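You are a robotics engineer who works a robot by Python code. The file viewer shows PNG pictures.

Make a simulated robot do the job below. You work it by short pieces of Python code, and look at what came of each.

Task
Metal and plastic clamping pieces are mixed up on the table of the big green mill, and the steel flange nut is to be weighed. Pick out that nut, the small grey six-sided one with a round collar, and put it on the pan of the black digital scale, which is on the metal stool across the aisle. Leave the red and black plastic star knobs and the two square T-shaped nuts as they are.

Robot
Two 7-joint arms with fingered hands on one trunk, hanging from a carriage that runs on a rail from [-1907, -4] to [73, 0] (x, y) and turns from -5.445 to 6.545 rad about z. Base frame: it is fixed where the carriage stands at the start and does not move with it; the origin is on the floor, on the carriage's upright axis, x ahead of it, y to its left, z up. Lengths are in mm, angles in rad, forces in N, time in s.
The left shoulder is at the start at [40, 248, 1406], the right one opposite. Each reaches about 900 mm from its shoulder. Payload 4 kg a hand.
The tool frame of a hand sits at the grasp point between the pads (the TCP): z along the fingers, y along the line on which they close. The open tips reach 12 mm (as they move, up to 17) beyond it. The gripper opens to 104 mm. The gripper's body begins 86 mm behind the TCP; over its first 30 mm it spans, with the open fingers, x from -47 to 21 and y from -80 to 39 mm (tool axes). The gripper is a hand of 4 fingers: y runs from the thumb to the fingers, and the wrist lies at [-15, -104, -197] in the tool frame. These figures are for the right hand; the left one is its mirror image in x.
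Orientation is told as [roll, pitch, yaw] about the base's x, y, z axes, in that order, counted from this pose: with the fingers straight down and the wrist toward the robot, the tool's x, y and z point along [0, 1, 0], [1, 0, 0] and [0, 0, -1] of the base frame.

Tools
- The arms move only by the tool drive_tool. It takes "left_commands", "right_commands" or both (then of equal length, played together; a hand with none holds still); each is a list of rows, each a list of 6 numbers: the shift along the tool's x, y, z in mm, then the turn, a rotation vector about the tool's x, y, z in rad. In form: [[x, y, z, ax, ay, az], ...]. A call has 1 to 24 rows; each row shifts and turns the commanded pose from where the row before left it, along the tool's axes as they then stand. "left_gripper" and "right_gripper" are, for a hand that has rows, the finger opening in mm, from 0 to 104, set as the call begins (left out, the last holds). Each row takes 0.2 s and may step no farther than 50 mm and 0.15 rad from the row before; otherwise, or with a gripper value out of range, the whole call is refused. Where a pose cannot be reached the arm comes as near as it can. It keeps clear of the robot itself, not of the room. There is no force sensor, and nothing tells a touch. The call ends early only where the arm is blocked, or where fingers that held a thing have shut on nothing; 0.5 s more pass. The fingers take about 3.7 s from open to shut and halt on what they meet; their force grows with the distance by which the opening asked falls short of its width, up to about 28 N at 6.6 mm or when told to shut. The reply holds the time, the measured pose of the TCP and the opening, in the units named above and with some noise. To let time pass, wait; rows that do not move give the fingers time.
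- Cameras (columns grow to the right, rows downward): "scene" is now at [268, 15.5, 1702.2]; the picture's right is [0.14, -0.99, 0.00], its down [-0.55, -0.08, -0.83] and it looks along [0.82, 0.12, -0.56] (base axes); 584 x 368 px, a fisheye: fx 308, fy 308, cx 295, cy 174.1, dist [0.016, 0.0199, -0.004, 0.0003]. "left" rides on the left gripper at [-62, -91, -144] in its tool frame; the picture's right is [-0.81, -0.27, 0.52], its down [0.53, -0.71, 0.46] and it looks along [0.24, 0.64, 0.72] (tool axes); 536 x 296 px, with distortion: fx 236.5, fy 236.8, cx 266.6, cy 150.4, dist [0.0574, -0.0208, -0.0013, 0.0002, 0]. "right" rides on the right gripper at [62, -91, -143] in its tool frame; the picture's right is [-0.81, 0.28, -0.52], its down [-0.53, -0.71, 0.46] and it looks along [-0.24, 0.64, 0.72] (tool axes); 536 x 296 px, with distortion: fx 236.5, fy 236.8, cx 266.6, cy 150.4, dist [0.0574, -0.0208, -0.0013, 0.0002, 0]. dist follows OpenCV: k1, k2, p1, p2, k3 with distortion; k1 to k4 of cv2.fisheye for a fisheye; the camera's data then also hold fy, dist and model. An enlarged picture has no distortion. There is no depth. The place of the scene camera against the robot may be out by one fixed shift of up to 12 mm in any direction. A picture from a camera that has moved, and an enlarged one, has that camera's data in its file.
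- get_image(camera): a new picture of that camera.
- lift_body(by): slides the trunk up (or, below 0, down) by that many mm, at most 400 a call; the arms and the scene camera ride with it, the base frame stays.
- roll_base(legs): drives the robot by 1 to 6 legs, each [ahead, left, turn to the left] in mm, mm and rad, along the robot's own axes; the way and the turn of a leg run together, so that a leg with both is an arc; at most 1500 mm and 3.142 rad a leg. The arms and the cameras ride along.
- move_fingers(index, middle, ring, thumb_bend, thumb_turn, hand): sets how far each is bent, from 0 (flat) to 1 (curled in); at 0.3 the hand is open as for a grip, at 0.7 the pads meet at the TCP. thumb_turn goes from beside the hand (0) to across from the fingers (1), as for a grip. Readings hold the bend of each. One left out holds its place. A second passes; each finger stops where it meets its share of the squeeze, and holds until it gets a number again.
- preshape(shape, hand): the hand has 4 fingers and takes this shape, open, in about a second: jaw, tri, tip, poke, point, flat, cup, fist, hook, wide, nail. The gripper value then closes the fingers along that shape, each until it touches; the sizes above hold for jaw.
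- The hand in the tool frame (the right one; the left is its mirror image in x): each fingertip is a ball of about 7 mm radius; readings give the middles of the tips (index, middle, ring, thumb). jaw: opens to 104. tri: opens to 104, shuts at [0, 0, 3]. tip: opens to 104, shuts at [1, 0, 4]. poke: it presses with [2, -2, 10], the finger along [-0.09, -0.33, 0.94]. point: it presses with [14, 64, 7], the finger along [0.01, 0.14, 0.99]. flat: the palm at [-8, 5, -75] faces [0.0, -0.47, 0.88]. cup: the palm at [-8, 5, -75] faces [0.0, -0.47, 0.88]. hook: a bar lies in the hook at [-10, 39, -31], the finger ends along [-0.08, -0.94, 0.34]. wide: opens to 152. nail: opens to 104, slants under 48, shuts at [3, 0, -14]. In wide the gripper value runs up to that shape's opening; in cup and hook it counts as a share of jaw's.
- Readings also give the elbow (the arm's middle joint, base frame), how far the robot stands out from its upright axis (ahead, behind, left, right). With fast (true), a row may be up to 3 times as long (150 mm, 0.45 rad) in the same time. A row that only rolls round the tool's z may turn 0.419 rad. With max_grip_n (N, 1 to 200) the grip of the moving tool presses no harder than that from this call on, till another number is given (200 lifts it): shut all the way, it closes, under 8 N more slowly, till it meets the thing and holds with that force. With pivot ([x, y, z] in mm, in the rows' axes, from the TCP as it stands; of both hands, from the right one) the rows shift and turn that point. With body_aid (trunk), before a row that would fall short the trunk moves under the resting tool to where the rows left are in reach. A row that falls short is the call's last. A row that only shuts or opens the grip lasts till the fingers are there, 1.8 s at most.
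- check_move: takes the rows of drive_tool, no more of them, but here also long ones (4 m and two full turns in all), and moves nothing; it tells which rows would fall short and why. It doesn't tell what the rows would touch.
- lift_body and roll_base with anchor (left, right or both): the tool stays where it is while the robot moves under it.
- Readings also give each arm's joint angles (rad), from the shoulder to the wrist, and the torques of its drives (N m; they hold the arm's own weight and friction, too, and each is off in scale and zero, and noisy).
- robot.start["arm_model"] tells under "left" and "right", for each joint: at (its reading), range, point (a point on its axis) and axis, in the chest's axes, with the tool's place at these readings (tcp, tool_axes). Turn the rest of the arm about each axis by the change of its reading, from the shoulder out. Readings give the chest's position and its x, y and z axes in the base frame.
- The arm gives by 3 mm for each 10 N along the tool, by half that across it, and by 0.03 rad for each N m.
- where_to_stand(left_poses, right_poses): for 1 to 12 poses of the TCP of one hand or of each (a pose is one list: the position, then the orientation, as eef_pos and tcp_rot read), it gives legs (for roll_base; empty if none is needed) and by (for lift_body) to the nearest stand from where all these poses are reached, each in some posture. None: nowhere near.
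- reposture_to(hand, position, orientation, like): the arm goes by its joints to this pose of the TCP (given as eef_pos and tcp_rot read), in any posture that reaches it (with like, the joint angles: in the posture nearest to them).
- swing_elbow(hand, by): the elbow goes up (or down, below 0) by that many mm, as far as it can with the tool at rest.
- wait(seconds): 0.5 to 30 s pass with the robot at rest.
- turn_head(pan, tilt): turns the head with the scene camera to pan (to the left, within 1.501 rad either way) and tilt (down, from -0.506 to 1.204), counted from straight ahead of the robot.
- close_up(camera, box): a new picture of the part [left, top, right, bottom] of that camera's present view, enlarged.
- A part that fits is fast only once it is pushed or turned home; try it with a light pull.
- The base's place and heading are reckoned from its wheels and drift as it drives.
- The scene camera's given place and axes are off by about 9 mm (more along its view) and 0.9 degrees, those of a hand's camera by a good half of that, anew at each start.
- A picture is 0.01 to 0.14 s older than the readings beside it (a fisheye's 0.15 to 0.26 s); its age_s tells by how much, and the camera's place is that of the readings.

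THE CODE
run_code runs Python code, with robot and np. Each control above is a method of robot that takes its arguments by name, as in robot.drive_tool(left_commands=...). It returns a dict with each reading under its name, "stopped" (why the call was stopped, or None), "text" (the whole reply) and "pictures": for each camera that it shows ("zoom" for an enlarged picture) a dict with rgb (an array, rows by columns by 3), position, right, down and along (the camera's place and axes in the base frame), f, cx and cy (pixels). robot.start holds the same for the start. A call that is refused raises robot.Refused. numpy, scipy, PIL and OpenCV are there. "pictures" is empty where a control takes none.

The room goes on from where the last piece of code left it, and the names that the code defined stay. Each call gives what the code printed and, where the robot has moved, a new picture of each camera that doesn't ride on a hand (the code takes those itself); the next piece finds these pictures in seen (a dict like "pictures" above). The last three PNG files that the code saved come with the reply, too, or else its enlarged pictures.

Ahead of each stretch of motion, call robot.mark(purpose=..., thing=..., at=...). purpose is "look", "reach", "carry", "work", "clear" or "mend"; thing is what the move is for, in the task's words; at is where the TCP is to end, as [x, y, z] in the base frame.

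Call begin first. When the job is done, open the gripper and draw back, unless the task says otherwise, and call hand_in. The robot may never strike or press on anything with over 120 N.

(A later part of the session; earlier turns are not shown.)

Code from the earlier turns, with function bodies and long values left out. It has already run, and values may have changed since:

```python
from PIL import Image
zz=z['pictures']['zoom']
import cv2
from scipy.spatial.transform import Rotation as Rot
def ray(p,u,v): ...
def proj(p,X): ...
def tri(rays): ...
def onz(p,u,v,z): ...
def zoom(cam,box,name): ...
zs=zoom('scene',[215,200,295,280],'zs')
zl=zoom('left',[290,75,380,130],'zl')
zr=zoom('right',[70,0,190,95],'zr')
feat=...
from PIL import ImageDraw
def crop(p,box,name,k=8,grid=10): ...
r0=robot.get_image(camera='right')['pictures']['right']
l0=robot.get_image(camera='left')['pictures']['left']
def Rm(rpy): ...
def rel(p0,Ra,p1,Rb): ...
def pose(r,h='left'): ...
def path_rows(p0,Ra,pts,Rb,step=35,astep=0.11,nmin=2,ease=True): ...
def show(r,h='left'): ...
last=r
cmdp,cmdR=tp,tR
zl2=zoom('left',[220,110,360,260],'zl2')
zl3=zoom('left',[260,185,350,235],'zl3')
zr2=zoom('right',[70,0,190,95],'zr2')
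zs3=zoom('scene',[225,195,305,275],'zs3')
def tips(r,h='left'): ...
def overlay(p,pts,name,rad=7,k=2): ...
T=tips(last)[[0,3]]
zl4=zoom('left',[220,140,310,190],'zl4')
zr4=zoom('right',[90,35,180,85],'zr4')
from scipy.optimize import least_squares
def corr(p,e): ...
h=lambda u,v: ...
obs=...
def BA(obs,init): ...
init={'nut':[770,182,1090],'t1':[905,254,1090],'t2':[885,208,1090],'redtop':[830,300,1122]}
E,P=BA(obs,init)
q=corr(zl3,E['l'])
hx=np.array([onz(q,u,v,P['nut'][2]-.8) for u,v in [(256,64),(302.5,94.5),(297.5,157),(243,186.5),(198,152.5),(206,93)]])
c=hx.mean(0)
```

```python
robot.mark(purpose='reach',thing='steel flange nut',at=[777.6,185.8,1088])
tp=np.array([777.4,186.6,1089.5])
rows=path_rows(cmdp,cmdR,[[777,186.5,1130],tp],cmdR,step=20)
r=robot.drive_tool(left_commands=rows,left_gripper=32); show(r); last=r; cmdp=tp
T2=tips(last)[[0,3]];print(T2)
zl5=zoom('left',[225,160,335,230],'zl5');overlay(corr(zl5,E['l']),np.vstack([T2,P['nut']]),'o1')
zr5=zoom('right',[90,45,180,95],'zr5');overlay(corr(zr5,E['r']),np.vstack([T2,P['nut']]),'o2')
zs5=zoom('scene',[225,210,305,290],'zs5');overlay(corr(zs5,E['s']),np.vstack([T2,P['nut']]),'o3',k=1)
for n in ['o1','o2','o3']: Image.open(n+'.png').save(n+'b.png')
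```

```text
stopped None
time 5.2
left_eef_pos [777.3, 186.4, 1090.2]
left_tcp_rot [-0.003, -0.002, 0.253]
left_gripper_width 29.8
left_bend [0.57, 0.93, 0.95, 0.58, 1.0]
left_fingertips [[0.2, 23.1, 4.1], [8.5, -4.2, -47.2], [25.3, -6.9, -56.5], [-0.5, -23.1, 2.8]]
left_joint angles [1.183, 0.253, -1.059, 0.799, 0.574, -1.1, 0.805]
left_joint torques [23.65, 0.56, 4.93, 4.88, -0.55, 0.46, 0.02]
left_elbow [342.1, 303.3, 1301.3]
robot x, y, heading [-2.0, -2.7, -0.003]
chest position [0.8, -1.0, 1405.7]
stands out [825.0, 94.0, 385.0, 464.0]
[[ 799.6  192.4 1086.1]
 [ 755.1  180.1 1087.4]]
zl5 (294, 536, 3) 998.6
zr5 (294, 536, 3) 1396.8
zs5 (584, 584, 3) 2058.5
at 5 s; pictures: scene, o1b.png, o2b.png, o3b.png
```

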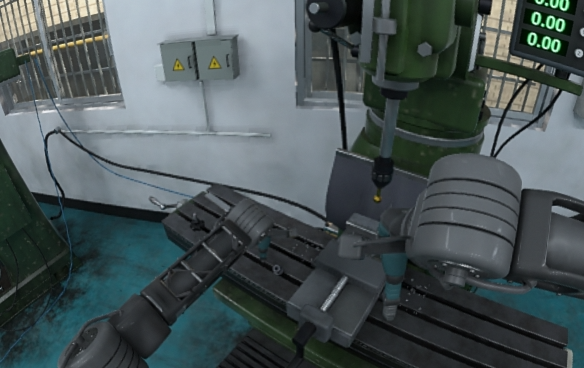

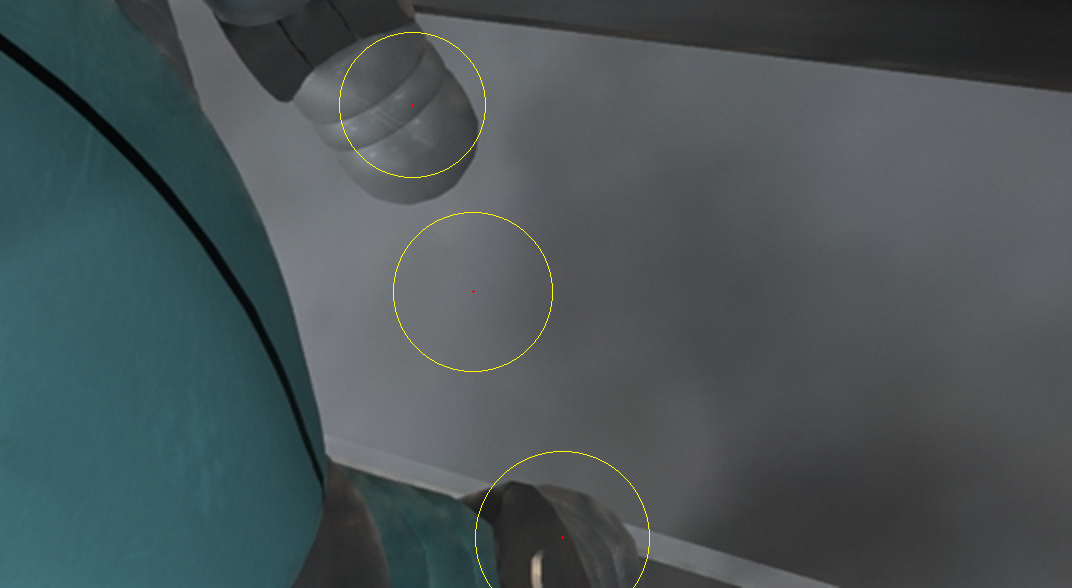

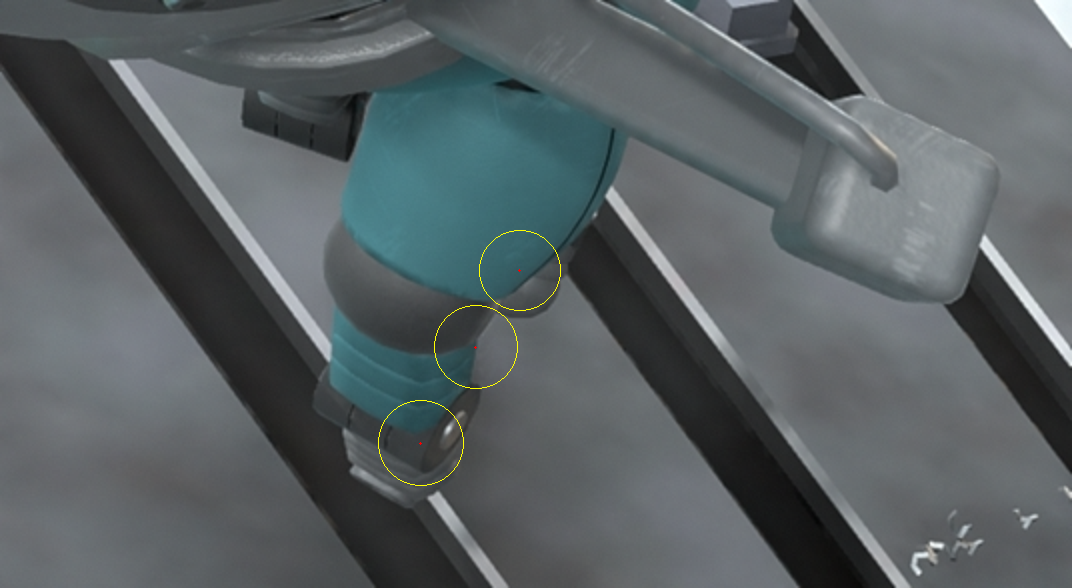

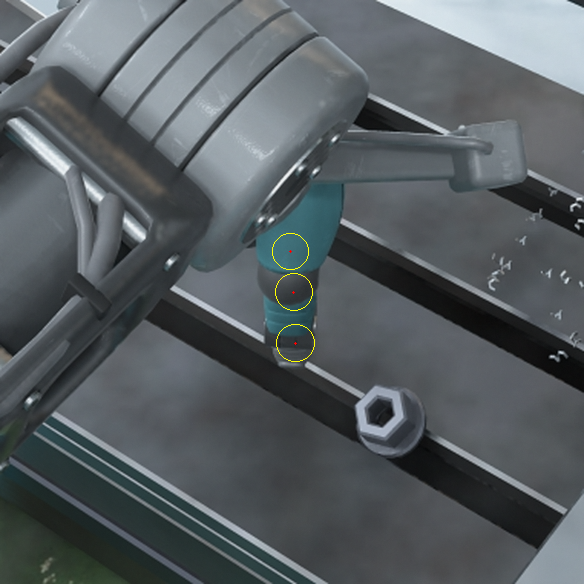

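```python
l3=robot.get_image(camera='left');print(l3['text'])
Image.fromarray(l3['pictures']['left']['rgb']).resize((1072,592),Image.LANCZOS).save('l3.png')
zr6=zoom('right',[95,70,185,120],'zr6');Image.fromarray(zr6['rgb']).resize((1072,588),Image.BICUBIC).save('zr6.png')
zs6=zoom('scene',[225,210,305,290],'zs6');crop(zs6,(240,290,460,490),'zs6',4,20)
```

```text
taken
zr6 (294, 536, 3) 1396.8
zs6 (584, 584, 3) 2058.5
at 5 s; pictures: l3.png, zr6.png, zs6.png
```

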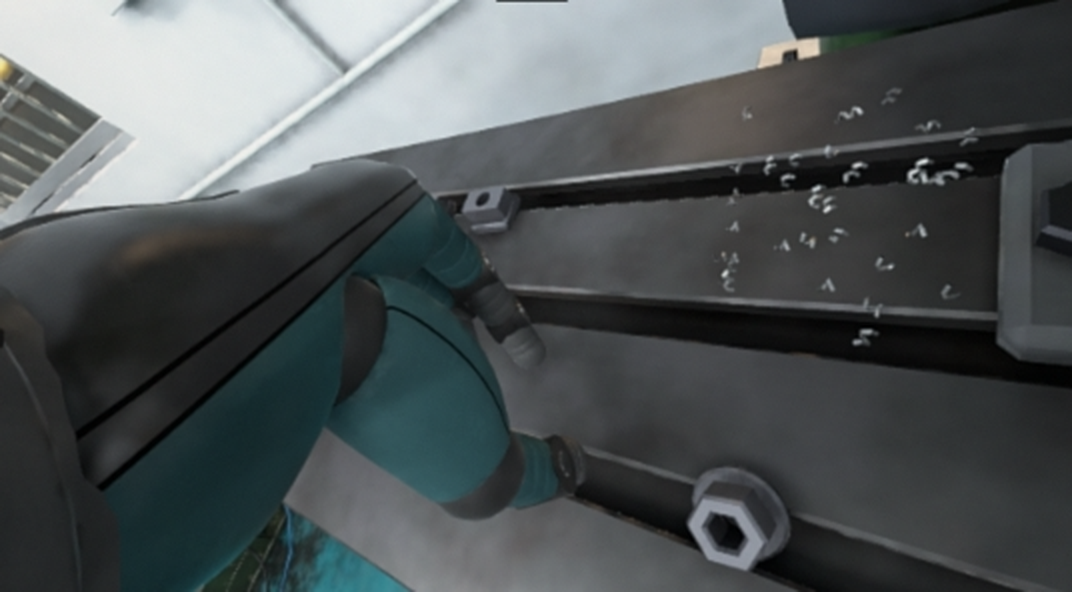

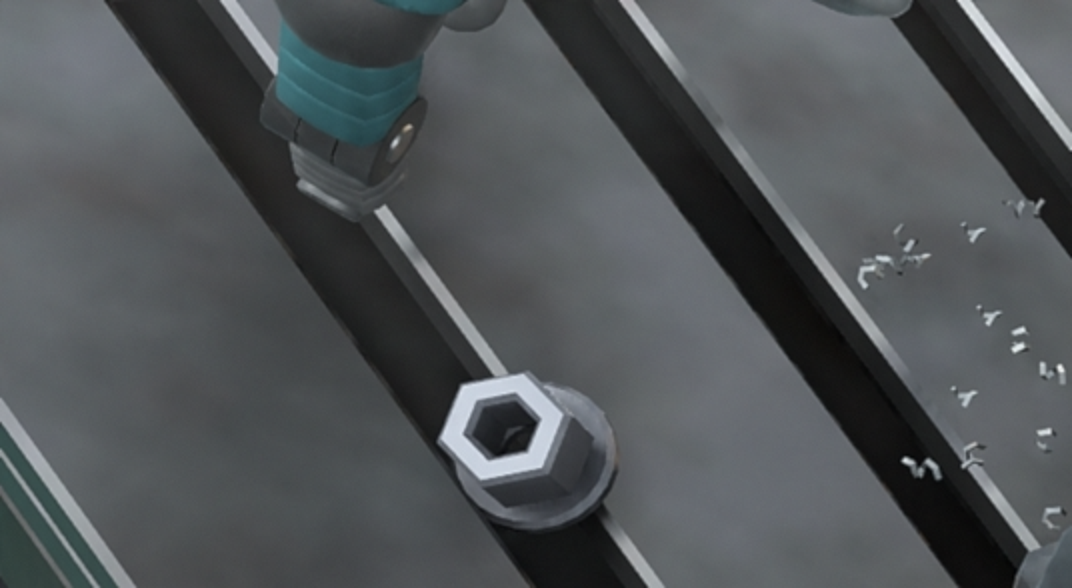

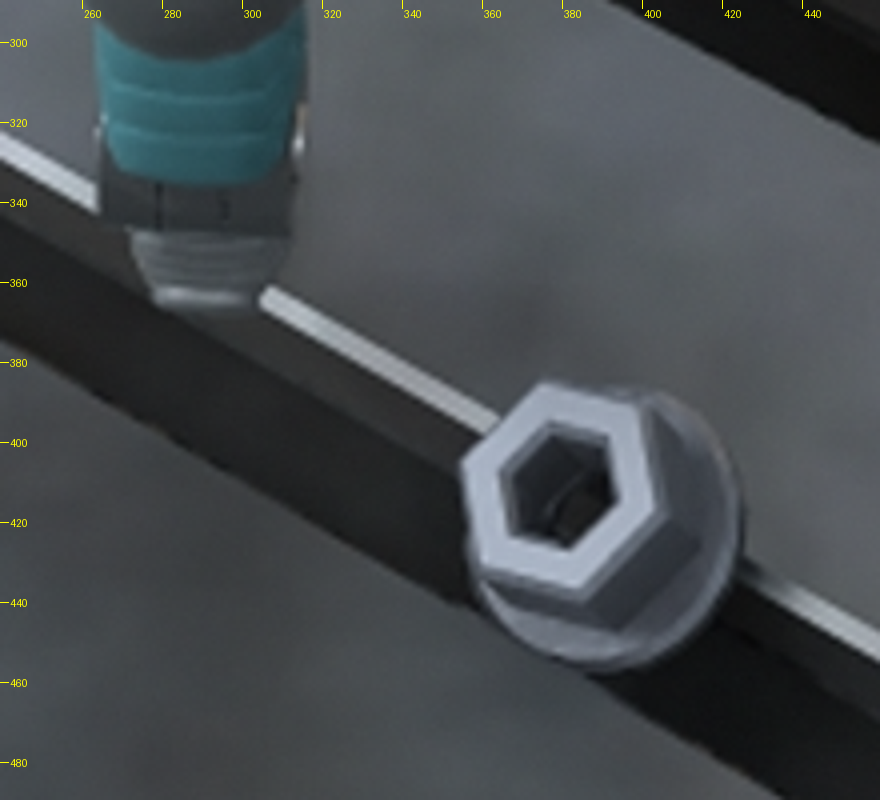

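```python
zl6=zoom('left',[315,228,425,290],'zl6');crop(zl6,(130,10,410,294),'c1',3,20)
crop(zr6,(205,170,325,280),'c2',7)
crop(zs6,(340,370,440,470),'c3',8)
```

```text
zl6 (294, 536, 3) 1131.3
at 5 s; pictures: c1.png, c2.png, c3.png
```

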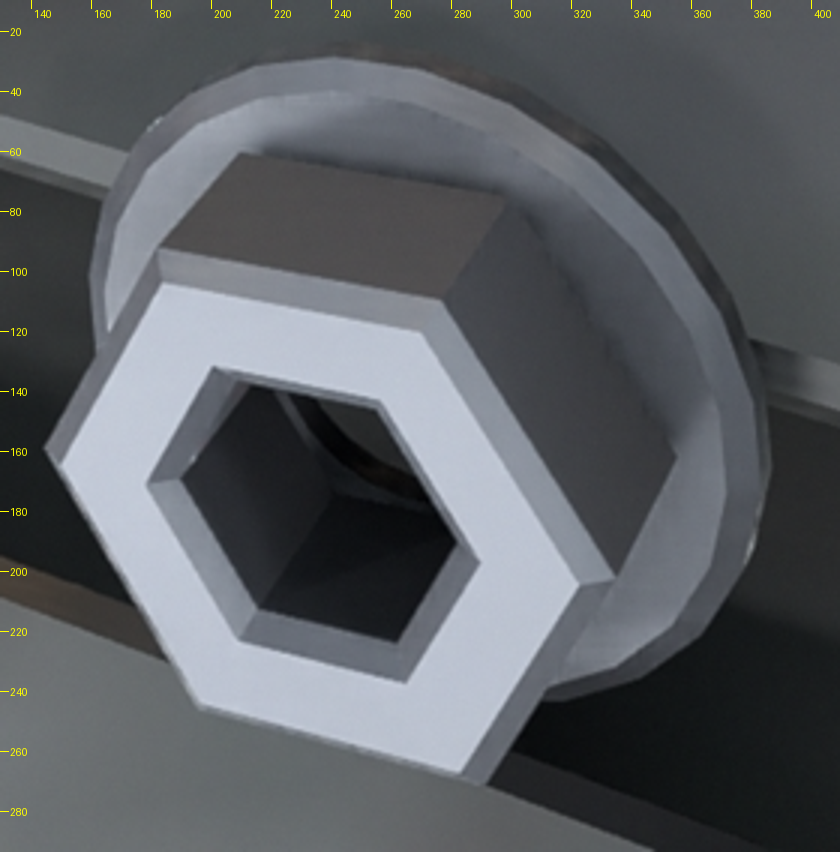

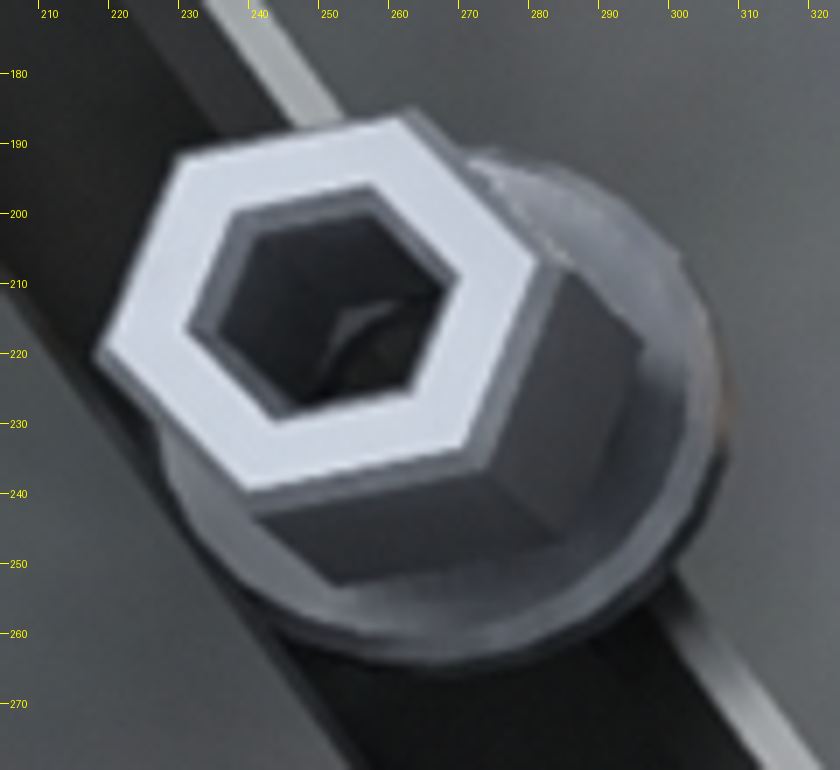

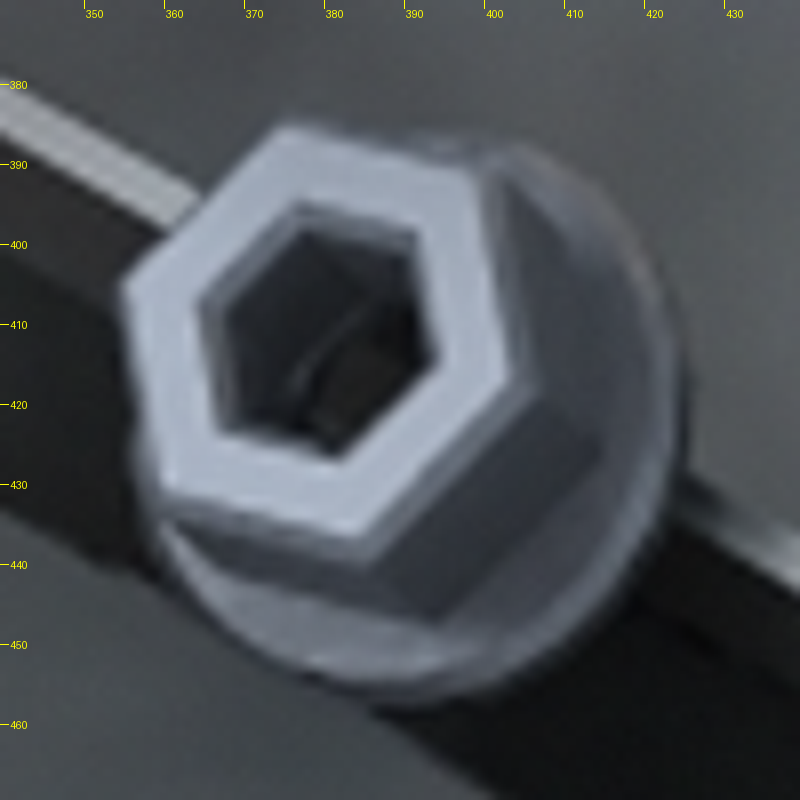

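```python
print(l3.keys())
for i in range(4):
    g=robot.check_move(left_commands=[[0,0,0,0,0,0]]);print(g['text'],g.get('left_fingertips'),g.get('left_eef_pos'))
zl7=zoom('left',[215,150,345,262],'zl7');crop(zl7,(150,0,400,294),'c1',3,20)
crop(zr5,(140,110,310,270),'c2',5,20)
def ortho(p,z,x0=700,x1=900,y0=20,y1=260,k=4):
    ys=np.arange(y1,y0,-1/k);xs=np.arange(x1,x0,-1/k)
    X,Y=np.meshgrid(xs,ys,indexing='ij')
    uv=proj(p,np.c_[X.ravel(),Y.ravel(),np.full(X.size,z)]).reshape(*X.shape,2).astype(np.float32)
    return cv2.remap(p['rgb'],uv[...,0],uv[...,1],cv2.INTER_CUBIC)
zl8=zoom('left',[230,40,510,200],'zl8')
ims=[ortho(corr(p,E[c]),1073,k=2.5) for c,p in [('l',zl2),('l',zl8),('r',zr),('s',zz)]]
Image.fromarray(np.vstack([np.hstack(ims[:2]),np.hstack(ims[2:])])).save('c3.png')
for n in ['c1','c2','c3']: Image.open(n+'.png').save(n+'b.png')
```

```text
dict_keys(['stopped', 'text', 'taken', 'pictures'])
every row is in reach
left fingertips at the last pose, as now bent (base frame): [[800.0, 192.0, 1085.0], [771.0, 194.0, 1136.0], [764.0, 209.0, 1145.0], [754.0, 181.0, 1086.0]] None None
every row is in reach
left fingertips at the last pose, as now bent (base frame): [[800.0, 192.0, 1085.0], [771.0, 194.0, 1136.0], [764.0, 209.0, 1145.0], [754.0, 181.0, 1086.0]] None None
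every row is in reach
left fingertips at the last pose, as now bent (base frame): [[800.0, 192.0, 1085.0], [771.0, 194.0, 1136.0], [764.0, 209.0, 1145.0], [754.0, 181.0, 1086.0]] None None
every row is in reach
left fingertips at the last pose, as now bent (base frame): [[800.0, 192.0, 1085.0], [771.0, 194.0, 1136.0], [764.0, 209.0, 1145.0], [754.0, 181.0, 1086.0]] None None
zl7 (294, 536, 3) 626.8
zl8 (294, 536, 3) 439.0
at 5 s; pictures: scene, c1b.png, c2b.png, c3b.png
```

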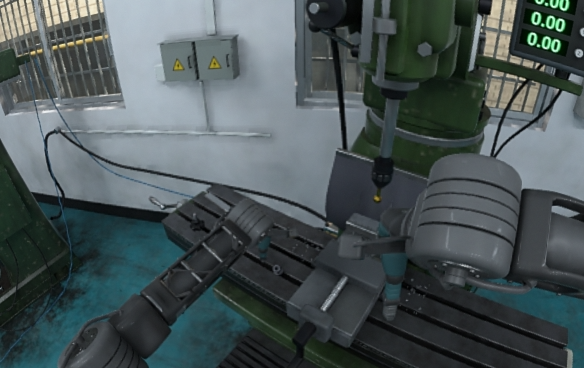

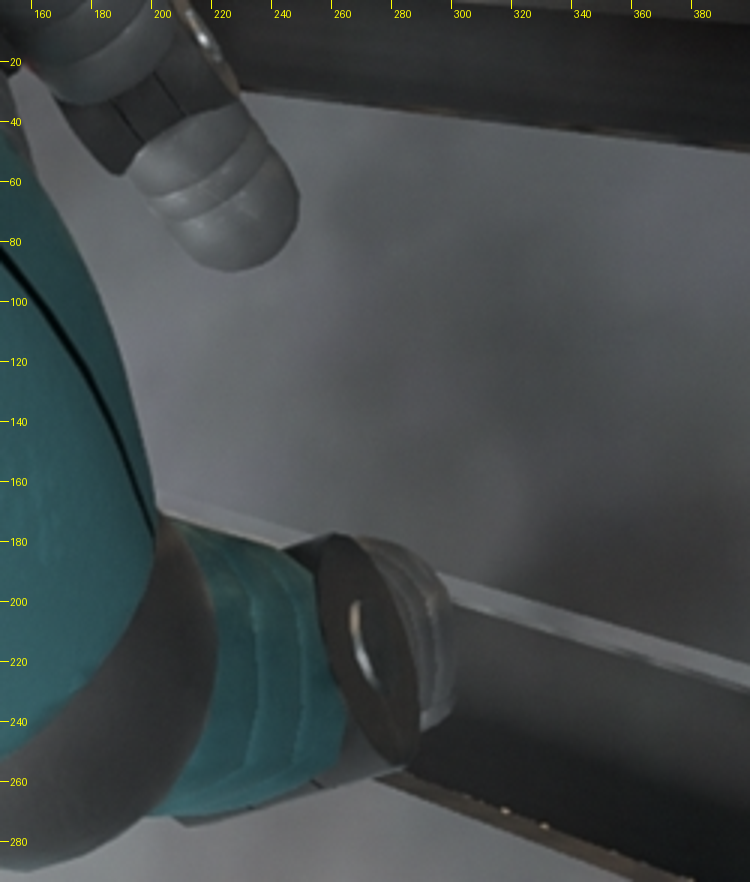

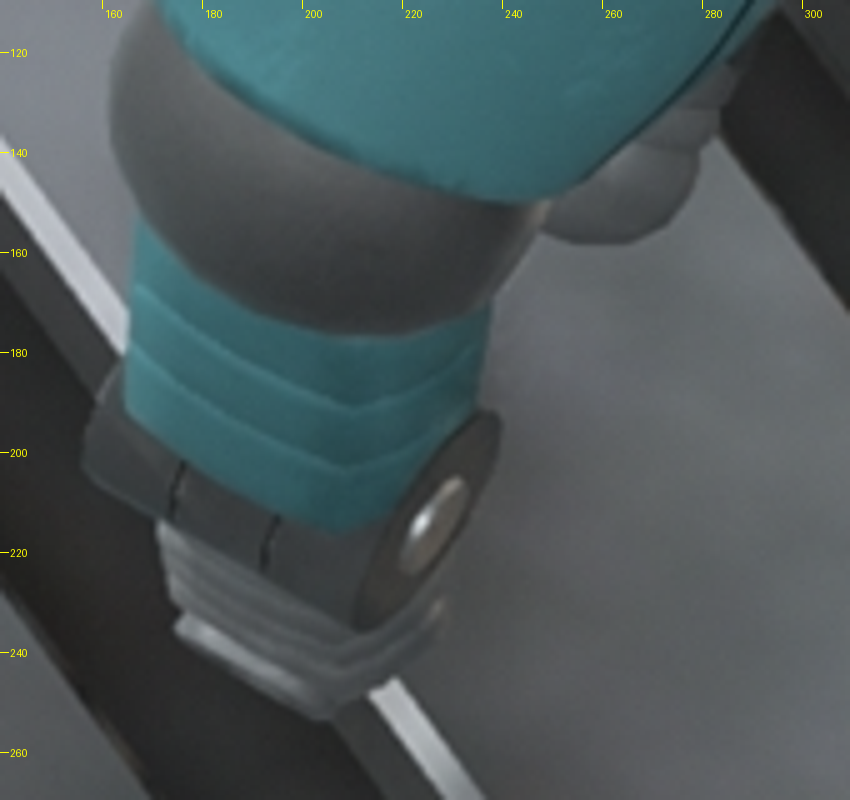

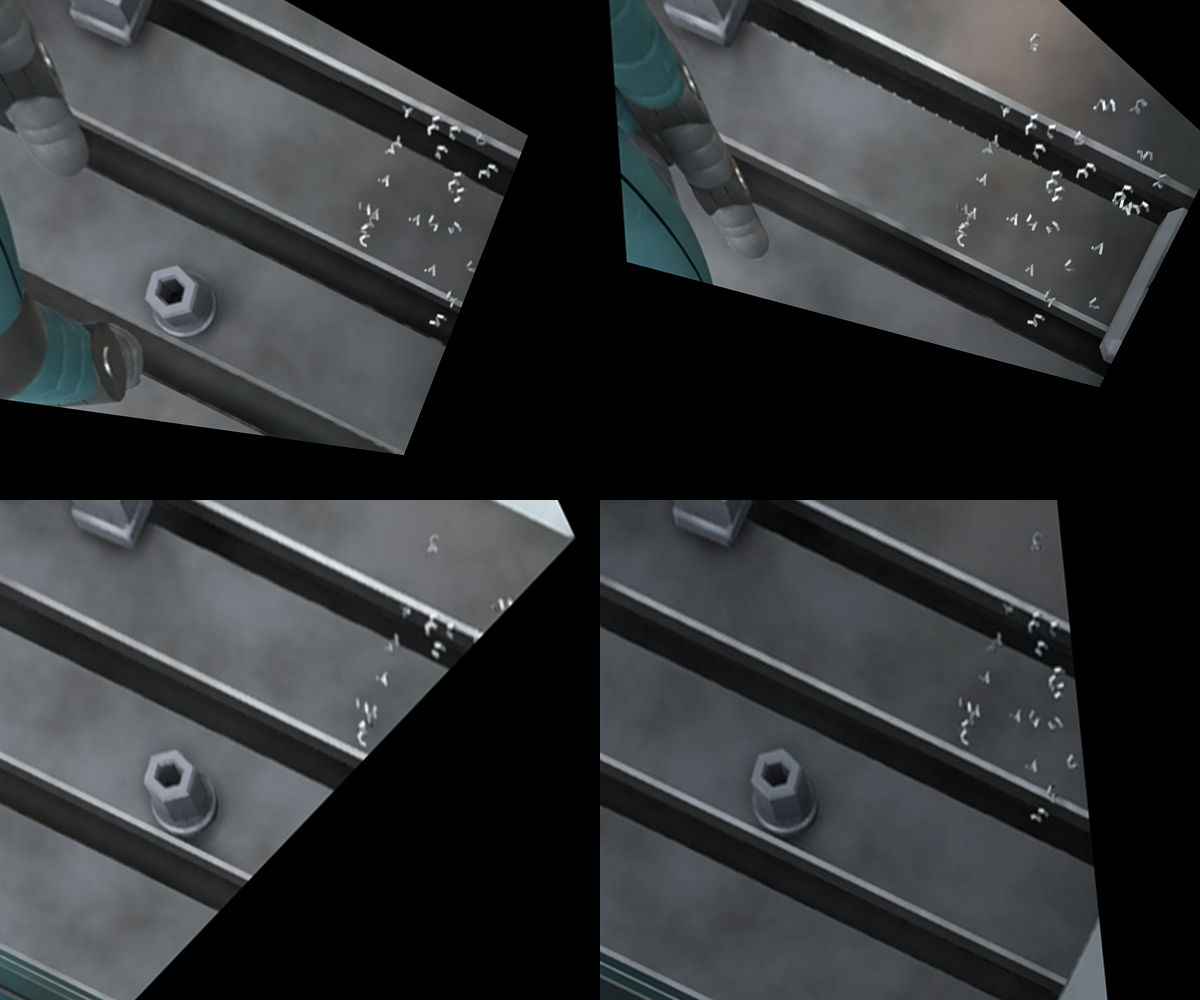

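```python
def o2uv(c,p,u,v): return tuple(proj(corr(p,E[c]),[900-v/2.5,260-u/2.5,1073])[0])
obs2=list(obs)
V=[('l',zl2),('l',zl8),('r',zr),('s',zz)]
for n,L in {'ch1':[(385,180),(382,179),(383,178),(385,178)],'ch2':[(437,320),(436,320),None,(438,315)],'ch3':[None,(435,42),(433,43),(436,42)]}.items():
    for (c,p),uv in zip(V,L):
        if uv: obs2.append((c,p,n,o2uv(c,p,*uv),.8))
inL=np.array([(201,132),(256,143),(289.5,197),(264.5,237),(209,222.5),(178.5,170.5)])
inR=np.array([(257.5,196),(270,209),(263.3,225.5),(244,229.7),(231,216.3),(238,200)])
inS=np.array([(376.5,394.5),(391.3,398.3),(394.5,414.5),(382,427),(366.5,423),(364,407)])
obs2+=[('l',zl6,'nut2',tuple(inL.mean(0)),.5),('r',zr6,'nut2',tuple(inR.mean(0)),.6),('s',zs6,'nut2',tuple(inS.mean(0)),.6),
('l',zl7,'pin',(272,216.5),.6),('r',zr5,'pin',(225,214),.6),('s',zs6,'pin',(313,324),.7),
('l',zl7,np.array([799.8,192.2,1085.3]),(226.5,67),.8),('r',zr5,np.array([799.8,192.2,1085.3]),(259,138),.9)]
init2=dict(P);init2.update(ch1=[828,106,1074],ch2=[772,85,1074],ch3=[883,86,1074],nut2=[735,140,1085],pin=[755,170,1095])
E2,P2=BA(obs2,init2)
pp,RR=pose(last);print('pin in tool',RR.T@(P2['pin']-pp),'old nut in tool',RR.T@(P2['nut']-pp))
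data=[('l',zl6,{'top':dict(enumerate([(184,104),(270,120),(322.5,204),(282.5,267),(196,244),(150,165)])),'in':dict(enumerate(inL)),'ch':{0:(182.5,92.5),1:(277,109.5),2:(334,201.5),3:(292,271),5:(144.5,159)},'bot':{0:(210,60.5),1:(298,75),2:(355.5,162)}}),
('r',zr6,{'top':dict(enumerate([(261.5,186),(281,207),(270.5,233),(240,239.5),(219.5,218.5),(230,192)])),'in':dict(enumerate(inR)),'ch':{1:(285,207),2:(273.5,236),3:(240,243)},'bot':{1:(296.5,218.5),2:(285,246.5),3:(252.5,253.3)}}),
('s',zs6,{'top':dict(enumerate([(375.3,385),(398,391),(403,416.5),(383.7,436.5),(360,430),(355.3,405)])),'in':dict(enumerate(inS)),'ch':{2:(406.5,418),3:(385,440),4:(359.5,433)},'bot':{2:(414.5,425.5),3:(394,447.3)}})]
def mp(kind,i,s):
    r,z={'top':(s[0],0),'in':(s[1],0),'ch':(s[2],-s[3]),'bot':(s[2],-s[4])}[kind]
    a=-i*np.pi/3;return np.array([r*np.cos(a),r*np.sin(a),z])
def fitnut(data,E,x0):
    def res(x):
        R=Rot.from_rotvec(x[3:6]).as_matrix();out=[]
        for j,(c,p,D) in enumerate(data):
            q=corr(p,E[c]);o=x[11+2*j:13+2*j]
            for kind,dd in D.items():
                for i,uv in dd.items():
                    X=x[:3]+R@mp(kind,i,x[6:11]);dep=(X-q['position'])@q['along']
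                    out+=list(((proj(q,X)[0]-uv)*dep/p['f']+o)/.15)
            out+=list(o/.6)
        return np.array(out)
    s=least_squares(res,np.r_[x0,np.zeros(2*len(data))]);return s.x,np.sqrt((s.fun**2).mean())
x,rms=fitnut(data,E2,np.r_[P2['nut2'],0,-.3,0,9.6,5.8,10.5,.8,10.5])
Rn=Rot.from_rotvec(x[3:6]).as_matrix();nt=x[:3];shape_n=x[6:11]
print(x,rms);ax=Rn[:,2];print('axis',ax.round(3).tolist(),'tilt',np.degrees(np.arccos(ax[2])),'toward',np.degrees(np.arctan2(ax[1],ax[0])))
for i in range(6):
    a=np.pi/6+i*np.pi/3;n=Rn@[np.cos(a),np.sin(a),0];print('flat normal az',round(np.degrees(np.arctan2(n[1],n[0])),1),'el',round(np.degrees(np.arcsin(n[2])),1),'centre',nt-ax*5.5+n*9.1)
q=corr(zl6,E2['l'])
print('far edge',onz(q,130,48,1073),onz(q,410,134,1073),'near edge',onz(q,130,209,1073),onz(q,345,292,1073))
```

```text
s [ 0.2 12.9 -0.2] [0.12, -0.91, 0.53]
l [-1.8 -0.9  3.8] [-0.07, -0.4, -0.13]
r [ 1.4 -5.   0.8] [0.32, 0.4, 0.04]
nut [ 778.1  185.5 1088.3] [1.3 0.9 1.9]
t1 [ 918.9  260.5 1086.9] [2.7 1.4 2.6]
t2 [ 895.4  213.9 1087.8] [2.  1.2 2.2]
redtop [ 839.8  308.  1119.8] [2.2 1.5 2.3]
ch1 [ 828.2  106.2 1073.9] [2.8 0.9 3.7]
ch2 [ 773.5   84.6 1071.8] [1.8 0.9 3.2]
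ch3 [ 881.1   85.9 1075.2] [4.2 0.9 4.1]
nut2 [ 724.3  136.9 1090. ] [1.2 0.9 2.2]
pin [ 742.6  168.2 1112.7] [1.5 1.1 2.3]
[-1.6 -1.3 -0.2 -0.3  0.8  1.6  1.1  0.1 -0.2  0.2 -0.5 -0.4  0.5 -0.2
 -0.5 -0.3  0.  -0.3  0.6 -0.4 -0.2  0.1 -0.6  0.3  0.   0.7  0.5  0.8
  0.9  1.   0.  -0.3 -1.4 -1.   0.1  0.2 -0.2 -0.2 -1.5  0.5 -0.7  0.2
 -1.  -1.3 -0.6  0.1  1.1 -0.3  0.4  0.9 -1.5 -0.6  0.2 -0.7  0.8 -0.7
 -1.5  0.7  0.3 -0.   0.8  0.4 -1.3 -0.1 -2.4  0.4 -1.1 -3.1  5.6  3.1
  0.7  0.5  0.9 -0.1 -1.6 -0.3  1.4 -2.1 -0.2 -0.1  0.   1.6 -0.   0.2
 -1.6  0.9 -0.6 -0.3  1.3 -0.2 -1.3 -0.4  0.5 -1.7  0.3  1.   1.3  0.1]
pin in tool [ -9.  -38.1 -22.5] old nut in tool [-1.1  0.6  1.9]
[ 725.1  137.5 1088.5   -0.3   -0.4    0.2    9.4    6.    10.3    1.2
   10.7    1.5    0.3    0.8    1.8   -2.9   -2.2] 1.8308962903396073
axis [-0.446, 0.256, 0.858] tilt 30.940955922619583 toward 150.10571576847093
flat normal az 45.0 el 8.9 centre [ 733.9  142.5 1085.2]
flat normal az 98.3 el -20.3 centre [ 726.3  144.6 1080.6]
flat normal az 164.6 el -30.1 centre [ 719.9  138.2 1079.2]
flat normal az -135.0 el -8.9 centre [ 721.2  129.8 1082.4]
flat normal az -81.7 el 20.3 centre [ 728.8  127.7 1087. ]
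flat normal az -15.4 el 30.1 centre [ 735.1  134.  1088.4]
far edge [ 744.2  147.9 1073. ] [ 729.1  118.1 1073. ] near edge [ 725.3  152.3 1073. ] [ 714.2  130.  1073. ]
at 5 s; pictures: none, as the robot has not moved
```

```python
zl9=zoom('left',[315,228,425,290],'zl9');zr9=zoom('right',[95,70,185,120],'zr9');zs9=zoom('scene',[225,210,305,290],'zs9')
print(proj(l3['pictures']['left'],onz(zl6,*inL.mean(0),1088))*2)
for p in [zs,zs3,zs5,zs6,zs9,zr5,zr6,zr9,zl5,zl6,zl9]: print(p['position'],np.array(p['along']).round(4).tolist(),p['cx'],p['cy'],p['age_s'])
Image.fromarray(np.hstack([zl6['rgb'],zl9['rgb']])).save('d1.png')
Image.fromarray(np.hstack([zr6['rgb'],zr9['rgb']])).save('d2.png')
Image.fromarray(np.hstack([p['rgb'][300:500,250:450] for p in (zs5,zs6,zs9)])).resize((1200,400),Image.BICUBIC).save('d3.png')
```

```text
zl9 (294, 536, 3) 1131.3
zr9 (294, 536, 3) 1396.8
zs9 (584, 584, 3) 2058.5
[[724.3 533.5]]
[ 268.    15.5 1702.2] [0.8201, 0.1178, -0.56] 578.7 -175.7 0.224
[ 268.    15.5 1702.1] [0.8201, 0.1178, -0.56] 508.9 -143.4 0.236
[ 267.9   15.5 1702.2] [0.8201, 0.1178, -0.56] 506.1 -241.2 0.241
[ 267.9   15.5 1702.2] [0.8201, 0.1178, -0.56] 506.1 -241.2 0.241
[ 267.9   15.5 1702.2] [0.8201, 0.1178, -0.56] 506.1 -241.2 0.241
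[ 435.4    7.2 1496.5] [0.6436, -0.2449, -0.7251] 1027.4 610.6 0.093
[ 435.4    7.2 1496.5] [0.6436, -0.2449, -0.7251] 1000.8 467.5 0.093
[ 435.4    7.2 1496.5] [0.6436, -0.2449, -0.7251] 1000.8 467.5 0.093
[ 703.6  105.  1233.4] [0.5648, 0.3966, -0.7237] 211.9 -40.6 0.09
[ 703.6  105.  1233.4] [0.5648, 0.3966, -0.7237] -215.8 -362.8 0.09
[ 703.6  105.  1233.4] [0.5648, 0.3966, -0.7237] -215.8 -362.8 0.09
at 5 s; pictures: d1.png, d2.png, d3.png
```

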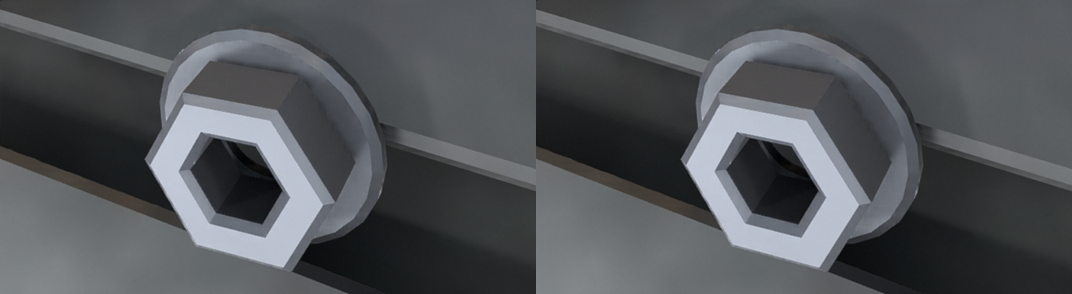

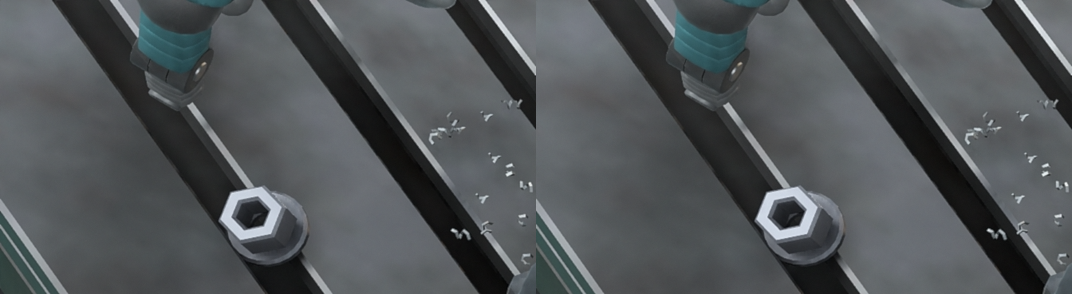

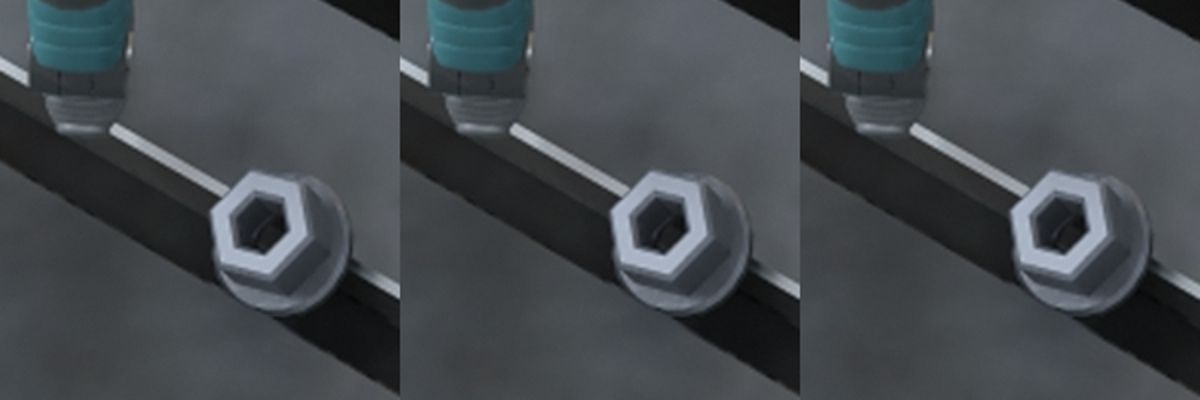

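```python
obs3=[o for o in obs2 if not (o[0]=='s' and isinstance(o[2],str) and o[2] in('nut2','pin'))]
E2,P2=BA(obs3,init2)
data0=[('l',zl3,{'top':dict(enumerate([(253,67.5),(295,95.5),(290,152),(241,178),(200,149.5),(206,95)])),'in':dict(enumerate([(251,87.5),(277.5,105),(274,141),(243,158),(217,139),(221,104)])),'ch':{0:(256,64),1:(302.5,94.5),2:(297.5,157),3:(243,186.5),4:(198,152.5)},'bot':{1:(324,111),2:(319,172),3:(267,201)}})]
def fitpose(data,E,x0,shape=None,z=None):
    def res(x):
        R=Rot.from_rotvec(x[3:6]).as_matrix();out=[];sh=x[6:] if shape is None else shape
        for c,p,D in data:
            q=corr(p,E[c])
            for kind,dd in D.items():
                for i,uv in dd.items(): out+=list(proj(q,x[:3]+R@mp(kind,i,sh))[0]-uv)
        if z is not None: out.append((x[2]-z)*100)
        return np.array(out)
    s=least_squares(res,x0);return s.x,np.sqrt((s.fun**2).mean())
def tell(x):
    Rn=Rot.from_rotvec(x[3:6]).as_matrix();ax=Rn[:,2]
    print('top',x[:3],'tilt',round(np.degrees(np.arccos(ax[2])),1),'toward',round(np.degrees(np.arctan2(ax[1],ax[0])),1))
    for i in range(3):
        a=np.pi/6+i*np.pi/3;n=Rn@[np.cos(a),np.sin(a),0];print('  flat az',round(np.degrees(np.arctan2(n[1],n[0])),1),'el',round(np.degrees(np.arcsin(n[2])),1))
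x0,rms=fitpose(data0,E2,np.r_[P2['nut'],0,0,-.26,shape_n],z=P2['nut'][2]);print(x0[6:].round(2).tolist(),rms);tell(x0);SH=x0[6:]
for d in data:
    xx,rms=fitpose([d],E2,x[:6],SH);print(d[0],rms);tell(xx)
xx,rms=fitpose(data[:2],E2,x[:6],SH);print('lr',rms);tell(xx)
lq,rq=corr(l0,E2['l']),corr(r0,E2['r'])
print('vise corner',tri([ray(lq,968/2,250/2),ray(rq,236/2,299/2)]))
print('screw end at jaw',tri([ray(lq,1068/2,80/2),ray(rq,420/2,312/2)]))
print('jaw corner',tri([ray(lq,905/2,42/2),ray(rq,440/2,212/2)]))
def Rgrasp(yaw,lean):
    y=np.array([np.cos(yaw),np.sin(yaw),0]);return Rot.from_rotvec(-lean*y).as_matrix()@Rm([0,0,yaw])
for lean in [0,.26,.5]:
    Rg=Rgrasp(.785,lean);print(lean,Rg[:,2].round(2).tolist(),'cam',np.array([727,137,1087])+Rg@[-62,-91,-144])
    print(robot.check_move(left_commands=path_rows(cmdp,cmdR,[[777,186,1150],[722,142,1150],[727,137,1087]],Rg))['text'])
```

```text
s [-9.6  6.6  2.9] [-0.31, -0.3, 0.59]
l [-0.8 -1.4  3.5] [-0.13, -0.61, -0.04]
r [ 2.5 -2.4 -0.9] [0.47, 0.38, 0.08]
nut [ 778.9  186.3 1087.5] [1.3 1.  1.9]
t1 [ 920.5  261.3 1085.8] [2.7 1.4 2.6]
t2 [ 896.9  214.7 1086.6] [2.  1.2 2.2]
redtop [ 840.5  308.8 1119.8] [2.2 1.5 2.3]
ch1 [ 827.8  106.2 1074.5] [2.9 0.9 3.7]
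ch2 [ 771.8   85.2 1075.7] [1.8 0.9 3.3]
ch3 [ 880.4   85.9 1075.9] [4.2 0.9 4.2]
nut2 [ 725.1  136.2 1085.4] [1.3 1.  2.5]
pin [ 744.   169.7 1109.4] [1.6 1.3 2.6]
[-0.4 -0.  -0.1 -0.2  0.7  0.7  0.3 -0.2  0.   0.2 -0.2 -0.1  0.3 -0.1
 -0.4 -0.2  0.  -0.3  0.1  0.1 -0.1 -0.  -0.  -0.1 -0.9  0.4  0.5  0.7
  0.8  0.1  0.  -0.3 -0.2  0.3 -0.1  0.5 -0.4 -0.1 -1.3  0.3 -0.5 -0.1
  0.4 -0.2 -0.7  0.2  0.6 -0.1  0.   0.1 -0.  -0.1 -0.1  0.   0.3 -0.3
 -0.3  0.2  0.1  0.   0.2  0.  -0.3  0.  -0.   0.   0.   0.   0.2  0.
 -0.1 -0.2  1.1 -1.8 -0.  -0.4 -1.2  0.8  0.4 -0.5 -0.5  1.  -0.3 -0.5
  1.2 -0.4 -2.  -0.1  0.8 -0.8 -0.3  1.5  1.2  0.3]
[9.57, 6.1, 10.58, 1.09, 10.88] 0.2925703884693464
top [ 779.   185.8 1087.5] tilt 0.5 toward -141.2
  flat az 14.7 el 0.4
  flat az 74.7 el 0.4
  flat az 134.7 el -0.0
l 0.5555266201124797
top [ 725.3  136.5 1084.1] tilt 31.6 toward 153.9
  flat az 44.2 el 11.7
  flat az 96.8 el -18.5
  flat az 162.4 el -31.4
r 0.27232875022893344
top [ 728.   137.6 1081.2] tilt 31.8 toward 152.4
  flat az 44.2 el 11.0
  flat az 96.8 el -19.3
  flat az 162.7 el -31.4
s 0.22826549056590262
top [ 734.9  145.1 1080.4] tilt 26.3 toward 151.5
  flat az 48.8 el 6.2
  flat az 104.2 el -18.6
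  flat az 169.1 el -25.3
lr 0.5951684656185571
top [ 725.1  136.3 1085.2] tilt 31.9 toward 153.5
  flat az 44.2 el 11.6
  flat az 96.7 el -18.8
  flat az 162.5 el -31.6
vise corner (array([ 612.7,   98.4, 1125.7]), [0.1, 0.1])
screw end at jaw (array([ 683.8,  -21.7, 1129.4]), [0.6, 0.6])
jaw corner (array([ 784.1,   12.8, 1146.5]), [3.1, 3.1])
0 [0.0, 0.0, -1.0] cam [ 706.5   28.8 1231. ]
every row is in reach
left fingertips at the last pose, as now bent (base frame): [[743.0, 153.0, 1083.0], [718.0, 140.0, 1134.0], [704.0, 150.0, 1143.0], [710.0, 120.0, 1084.0]]
0.26 [0.18, -0.18, -0.97] cam [ 678.8   56.5 1242.1]
every row is in reach
left fingertips at the last pose, as now bent (base frame): [[744.0, 152.0, 1083.0], [709.0, 149.0, 1130.0], [695.0, 159.0, 1135.0], [710.0, 119.0, 1084.0]]
0.5 [0.34, -0.34, -0.88] cam [ 652.3   83.  1243.1]
every row is in reach
left fingertips at the last pose, as now bent (base frame): [[745.0, 152.0, 1083.0], [703.0, 156.0, 1124.0], [688.0, 166.0, 1124.0], [711.0, 119.0, 1084.0]]
at 5 s; pictures: scene
```

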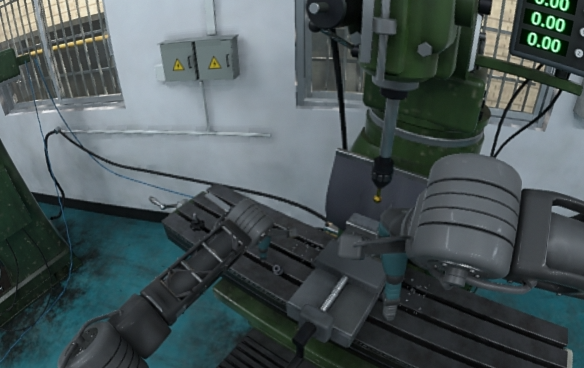

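```python
robot.mark(purpose='mend',thing='steel flange nut',at=[727,136,1086])
r=robot.wait(seconds=0.5);show(r);last=r
zl9=zoom('left',[315,228,425,290],'zl9');zr9=zoom('right',[95,70,185,120],'zr9');zs9=zoom('scene',[225,210,305,290],'zs9')
```

```text
stopped None
time 5.7
left_eef_pos [777.4, 186.3, 1090.6]
left_tcp_rot [-0.003, -0.002, 0.253]
left_gripper_width 29.8
left_bend [0.57, 0.93, 0.95, 0.58, 1.0]
left_fingertips [[0.2, 23.1, 4.1], [8.5, -4.2, -47.2], [25.3, -6.9, -56.5], [-0.5, -23.1, 2.8]]
left_joint angles [1.185, 0.255, -1.059, 0.801, 0.574, -1.1, 0.806]
left_joint torques [23.69, 0.19, 5.32, 4.61, -0.46, 0.46, 0.02]
left_elbow [342.1, 303.3, 1301.3]
robot x, y, heading [-2.0, -2.7, -0.003]
chest position [0.8, -1.0, 1405.7]
stands out [825.0, 94.0, 385.0, 464.0]
zl9 (294, 536, 3) 1131.3
zr9 (294, 536, 3) 1396.8
zs9 (584, 584, 3) 2058.5
at 6 s; pictures: scene, zl9.png, zr9.png, zs9.png
```

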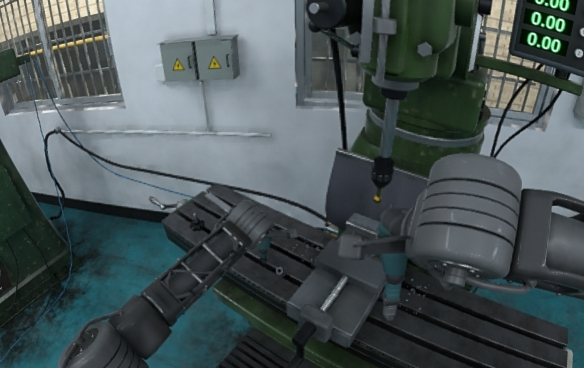

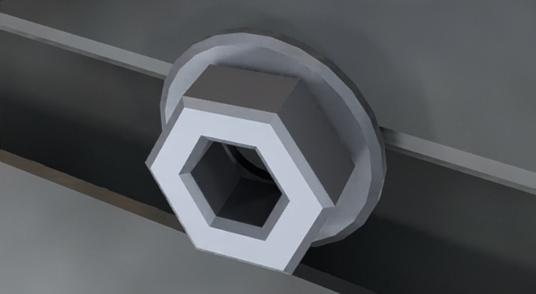

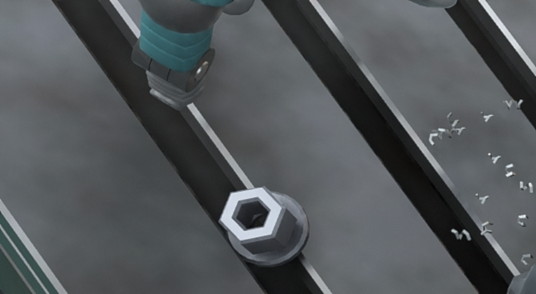

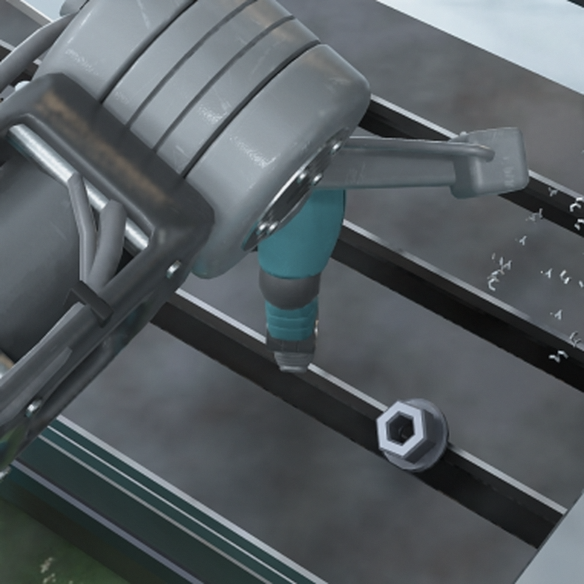

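```python
crop(zs9,(255,300,455,480),'c1',5,10)
zl10=zoom('left',[215,150,345,262],'zl10');crop(zl10,(150,0,400,294),'c2',3,20)
def shift(a,b,box):
    A=cv2.cvtColor(a['rgb'],cv2.COLOR_RGB2GRAY).astype(np.float32);B=cv2.cvtColor(b['rgb'],cv2.COLOR_RGB2GRAY).astype(np.float32)
    l,t,r_,b_=box;W=np.array([[1,0,l],[0,1,t]],np.float32)
    _,W=cv2.findTransformECC(A[t:b_,l:r_],B,W,cv2.MOTION_TRANSLATION,(3,100,1e-5),None,5)
    return W[:,2]-[l,t]
dl=shift(zl6,zl9,(140,85,340,275));dr=shift(zr6,zr9,(215,182,290,245));print(dl,dr)
dpl=shift(zl7,zl10,(250,175,300,260));dpr=shift(zr6,zr9,(185,45,218,95));dil=shift(zl7,zl10,(195,35,255,95));print(dpl,dpr,dil)
for n in ['c1','c2']: Image.open(n+'.png').save(n+'b.png')
```

```text
zl10 (294, 536, 3) 626.8
[-0.   3.2] [0.  0.6]
[-0.  0.] [ 1.2 -0.5] [0.  0.1]
at 6 s; pictures: c2.png, c1b.png, c2b.png
```

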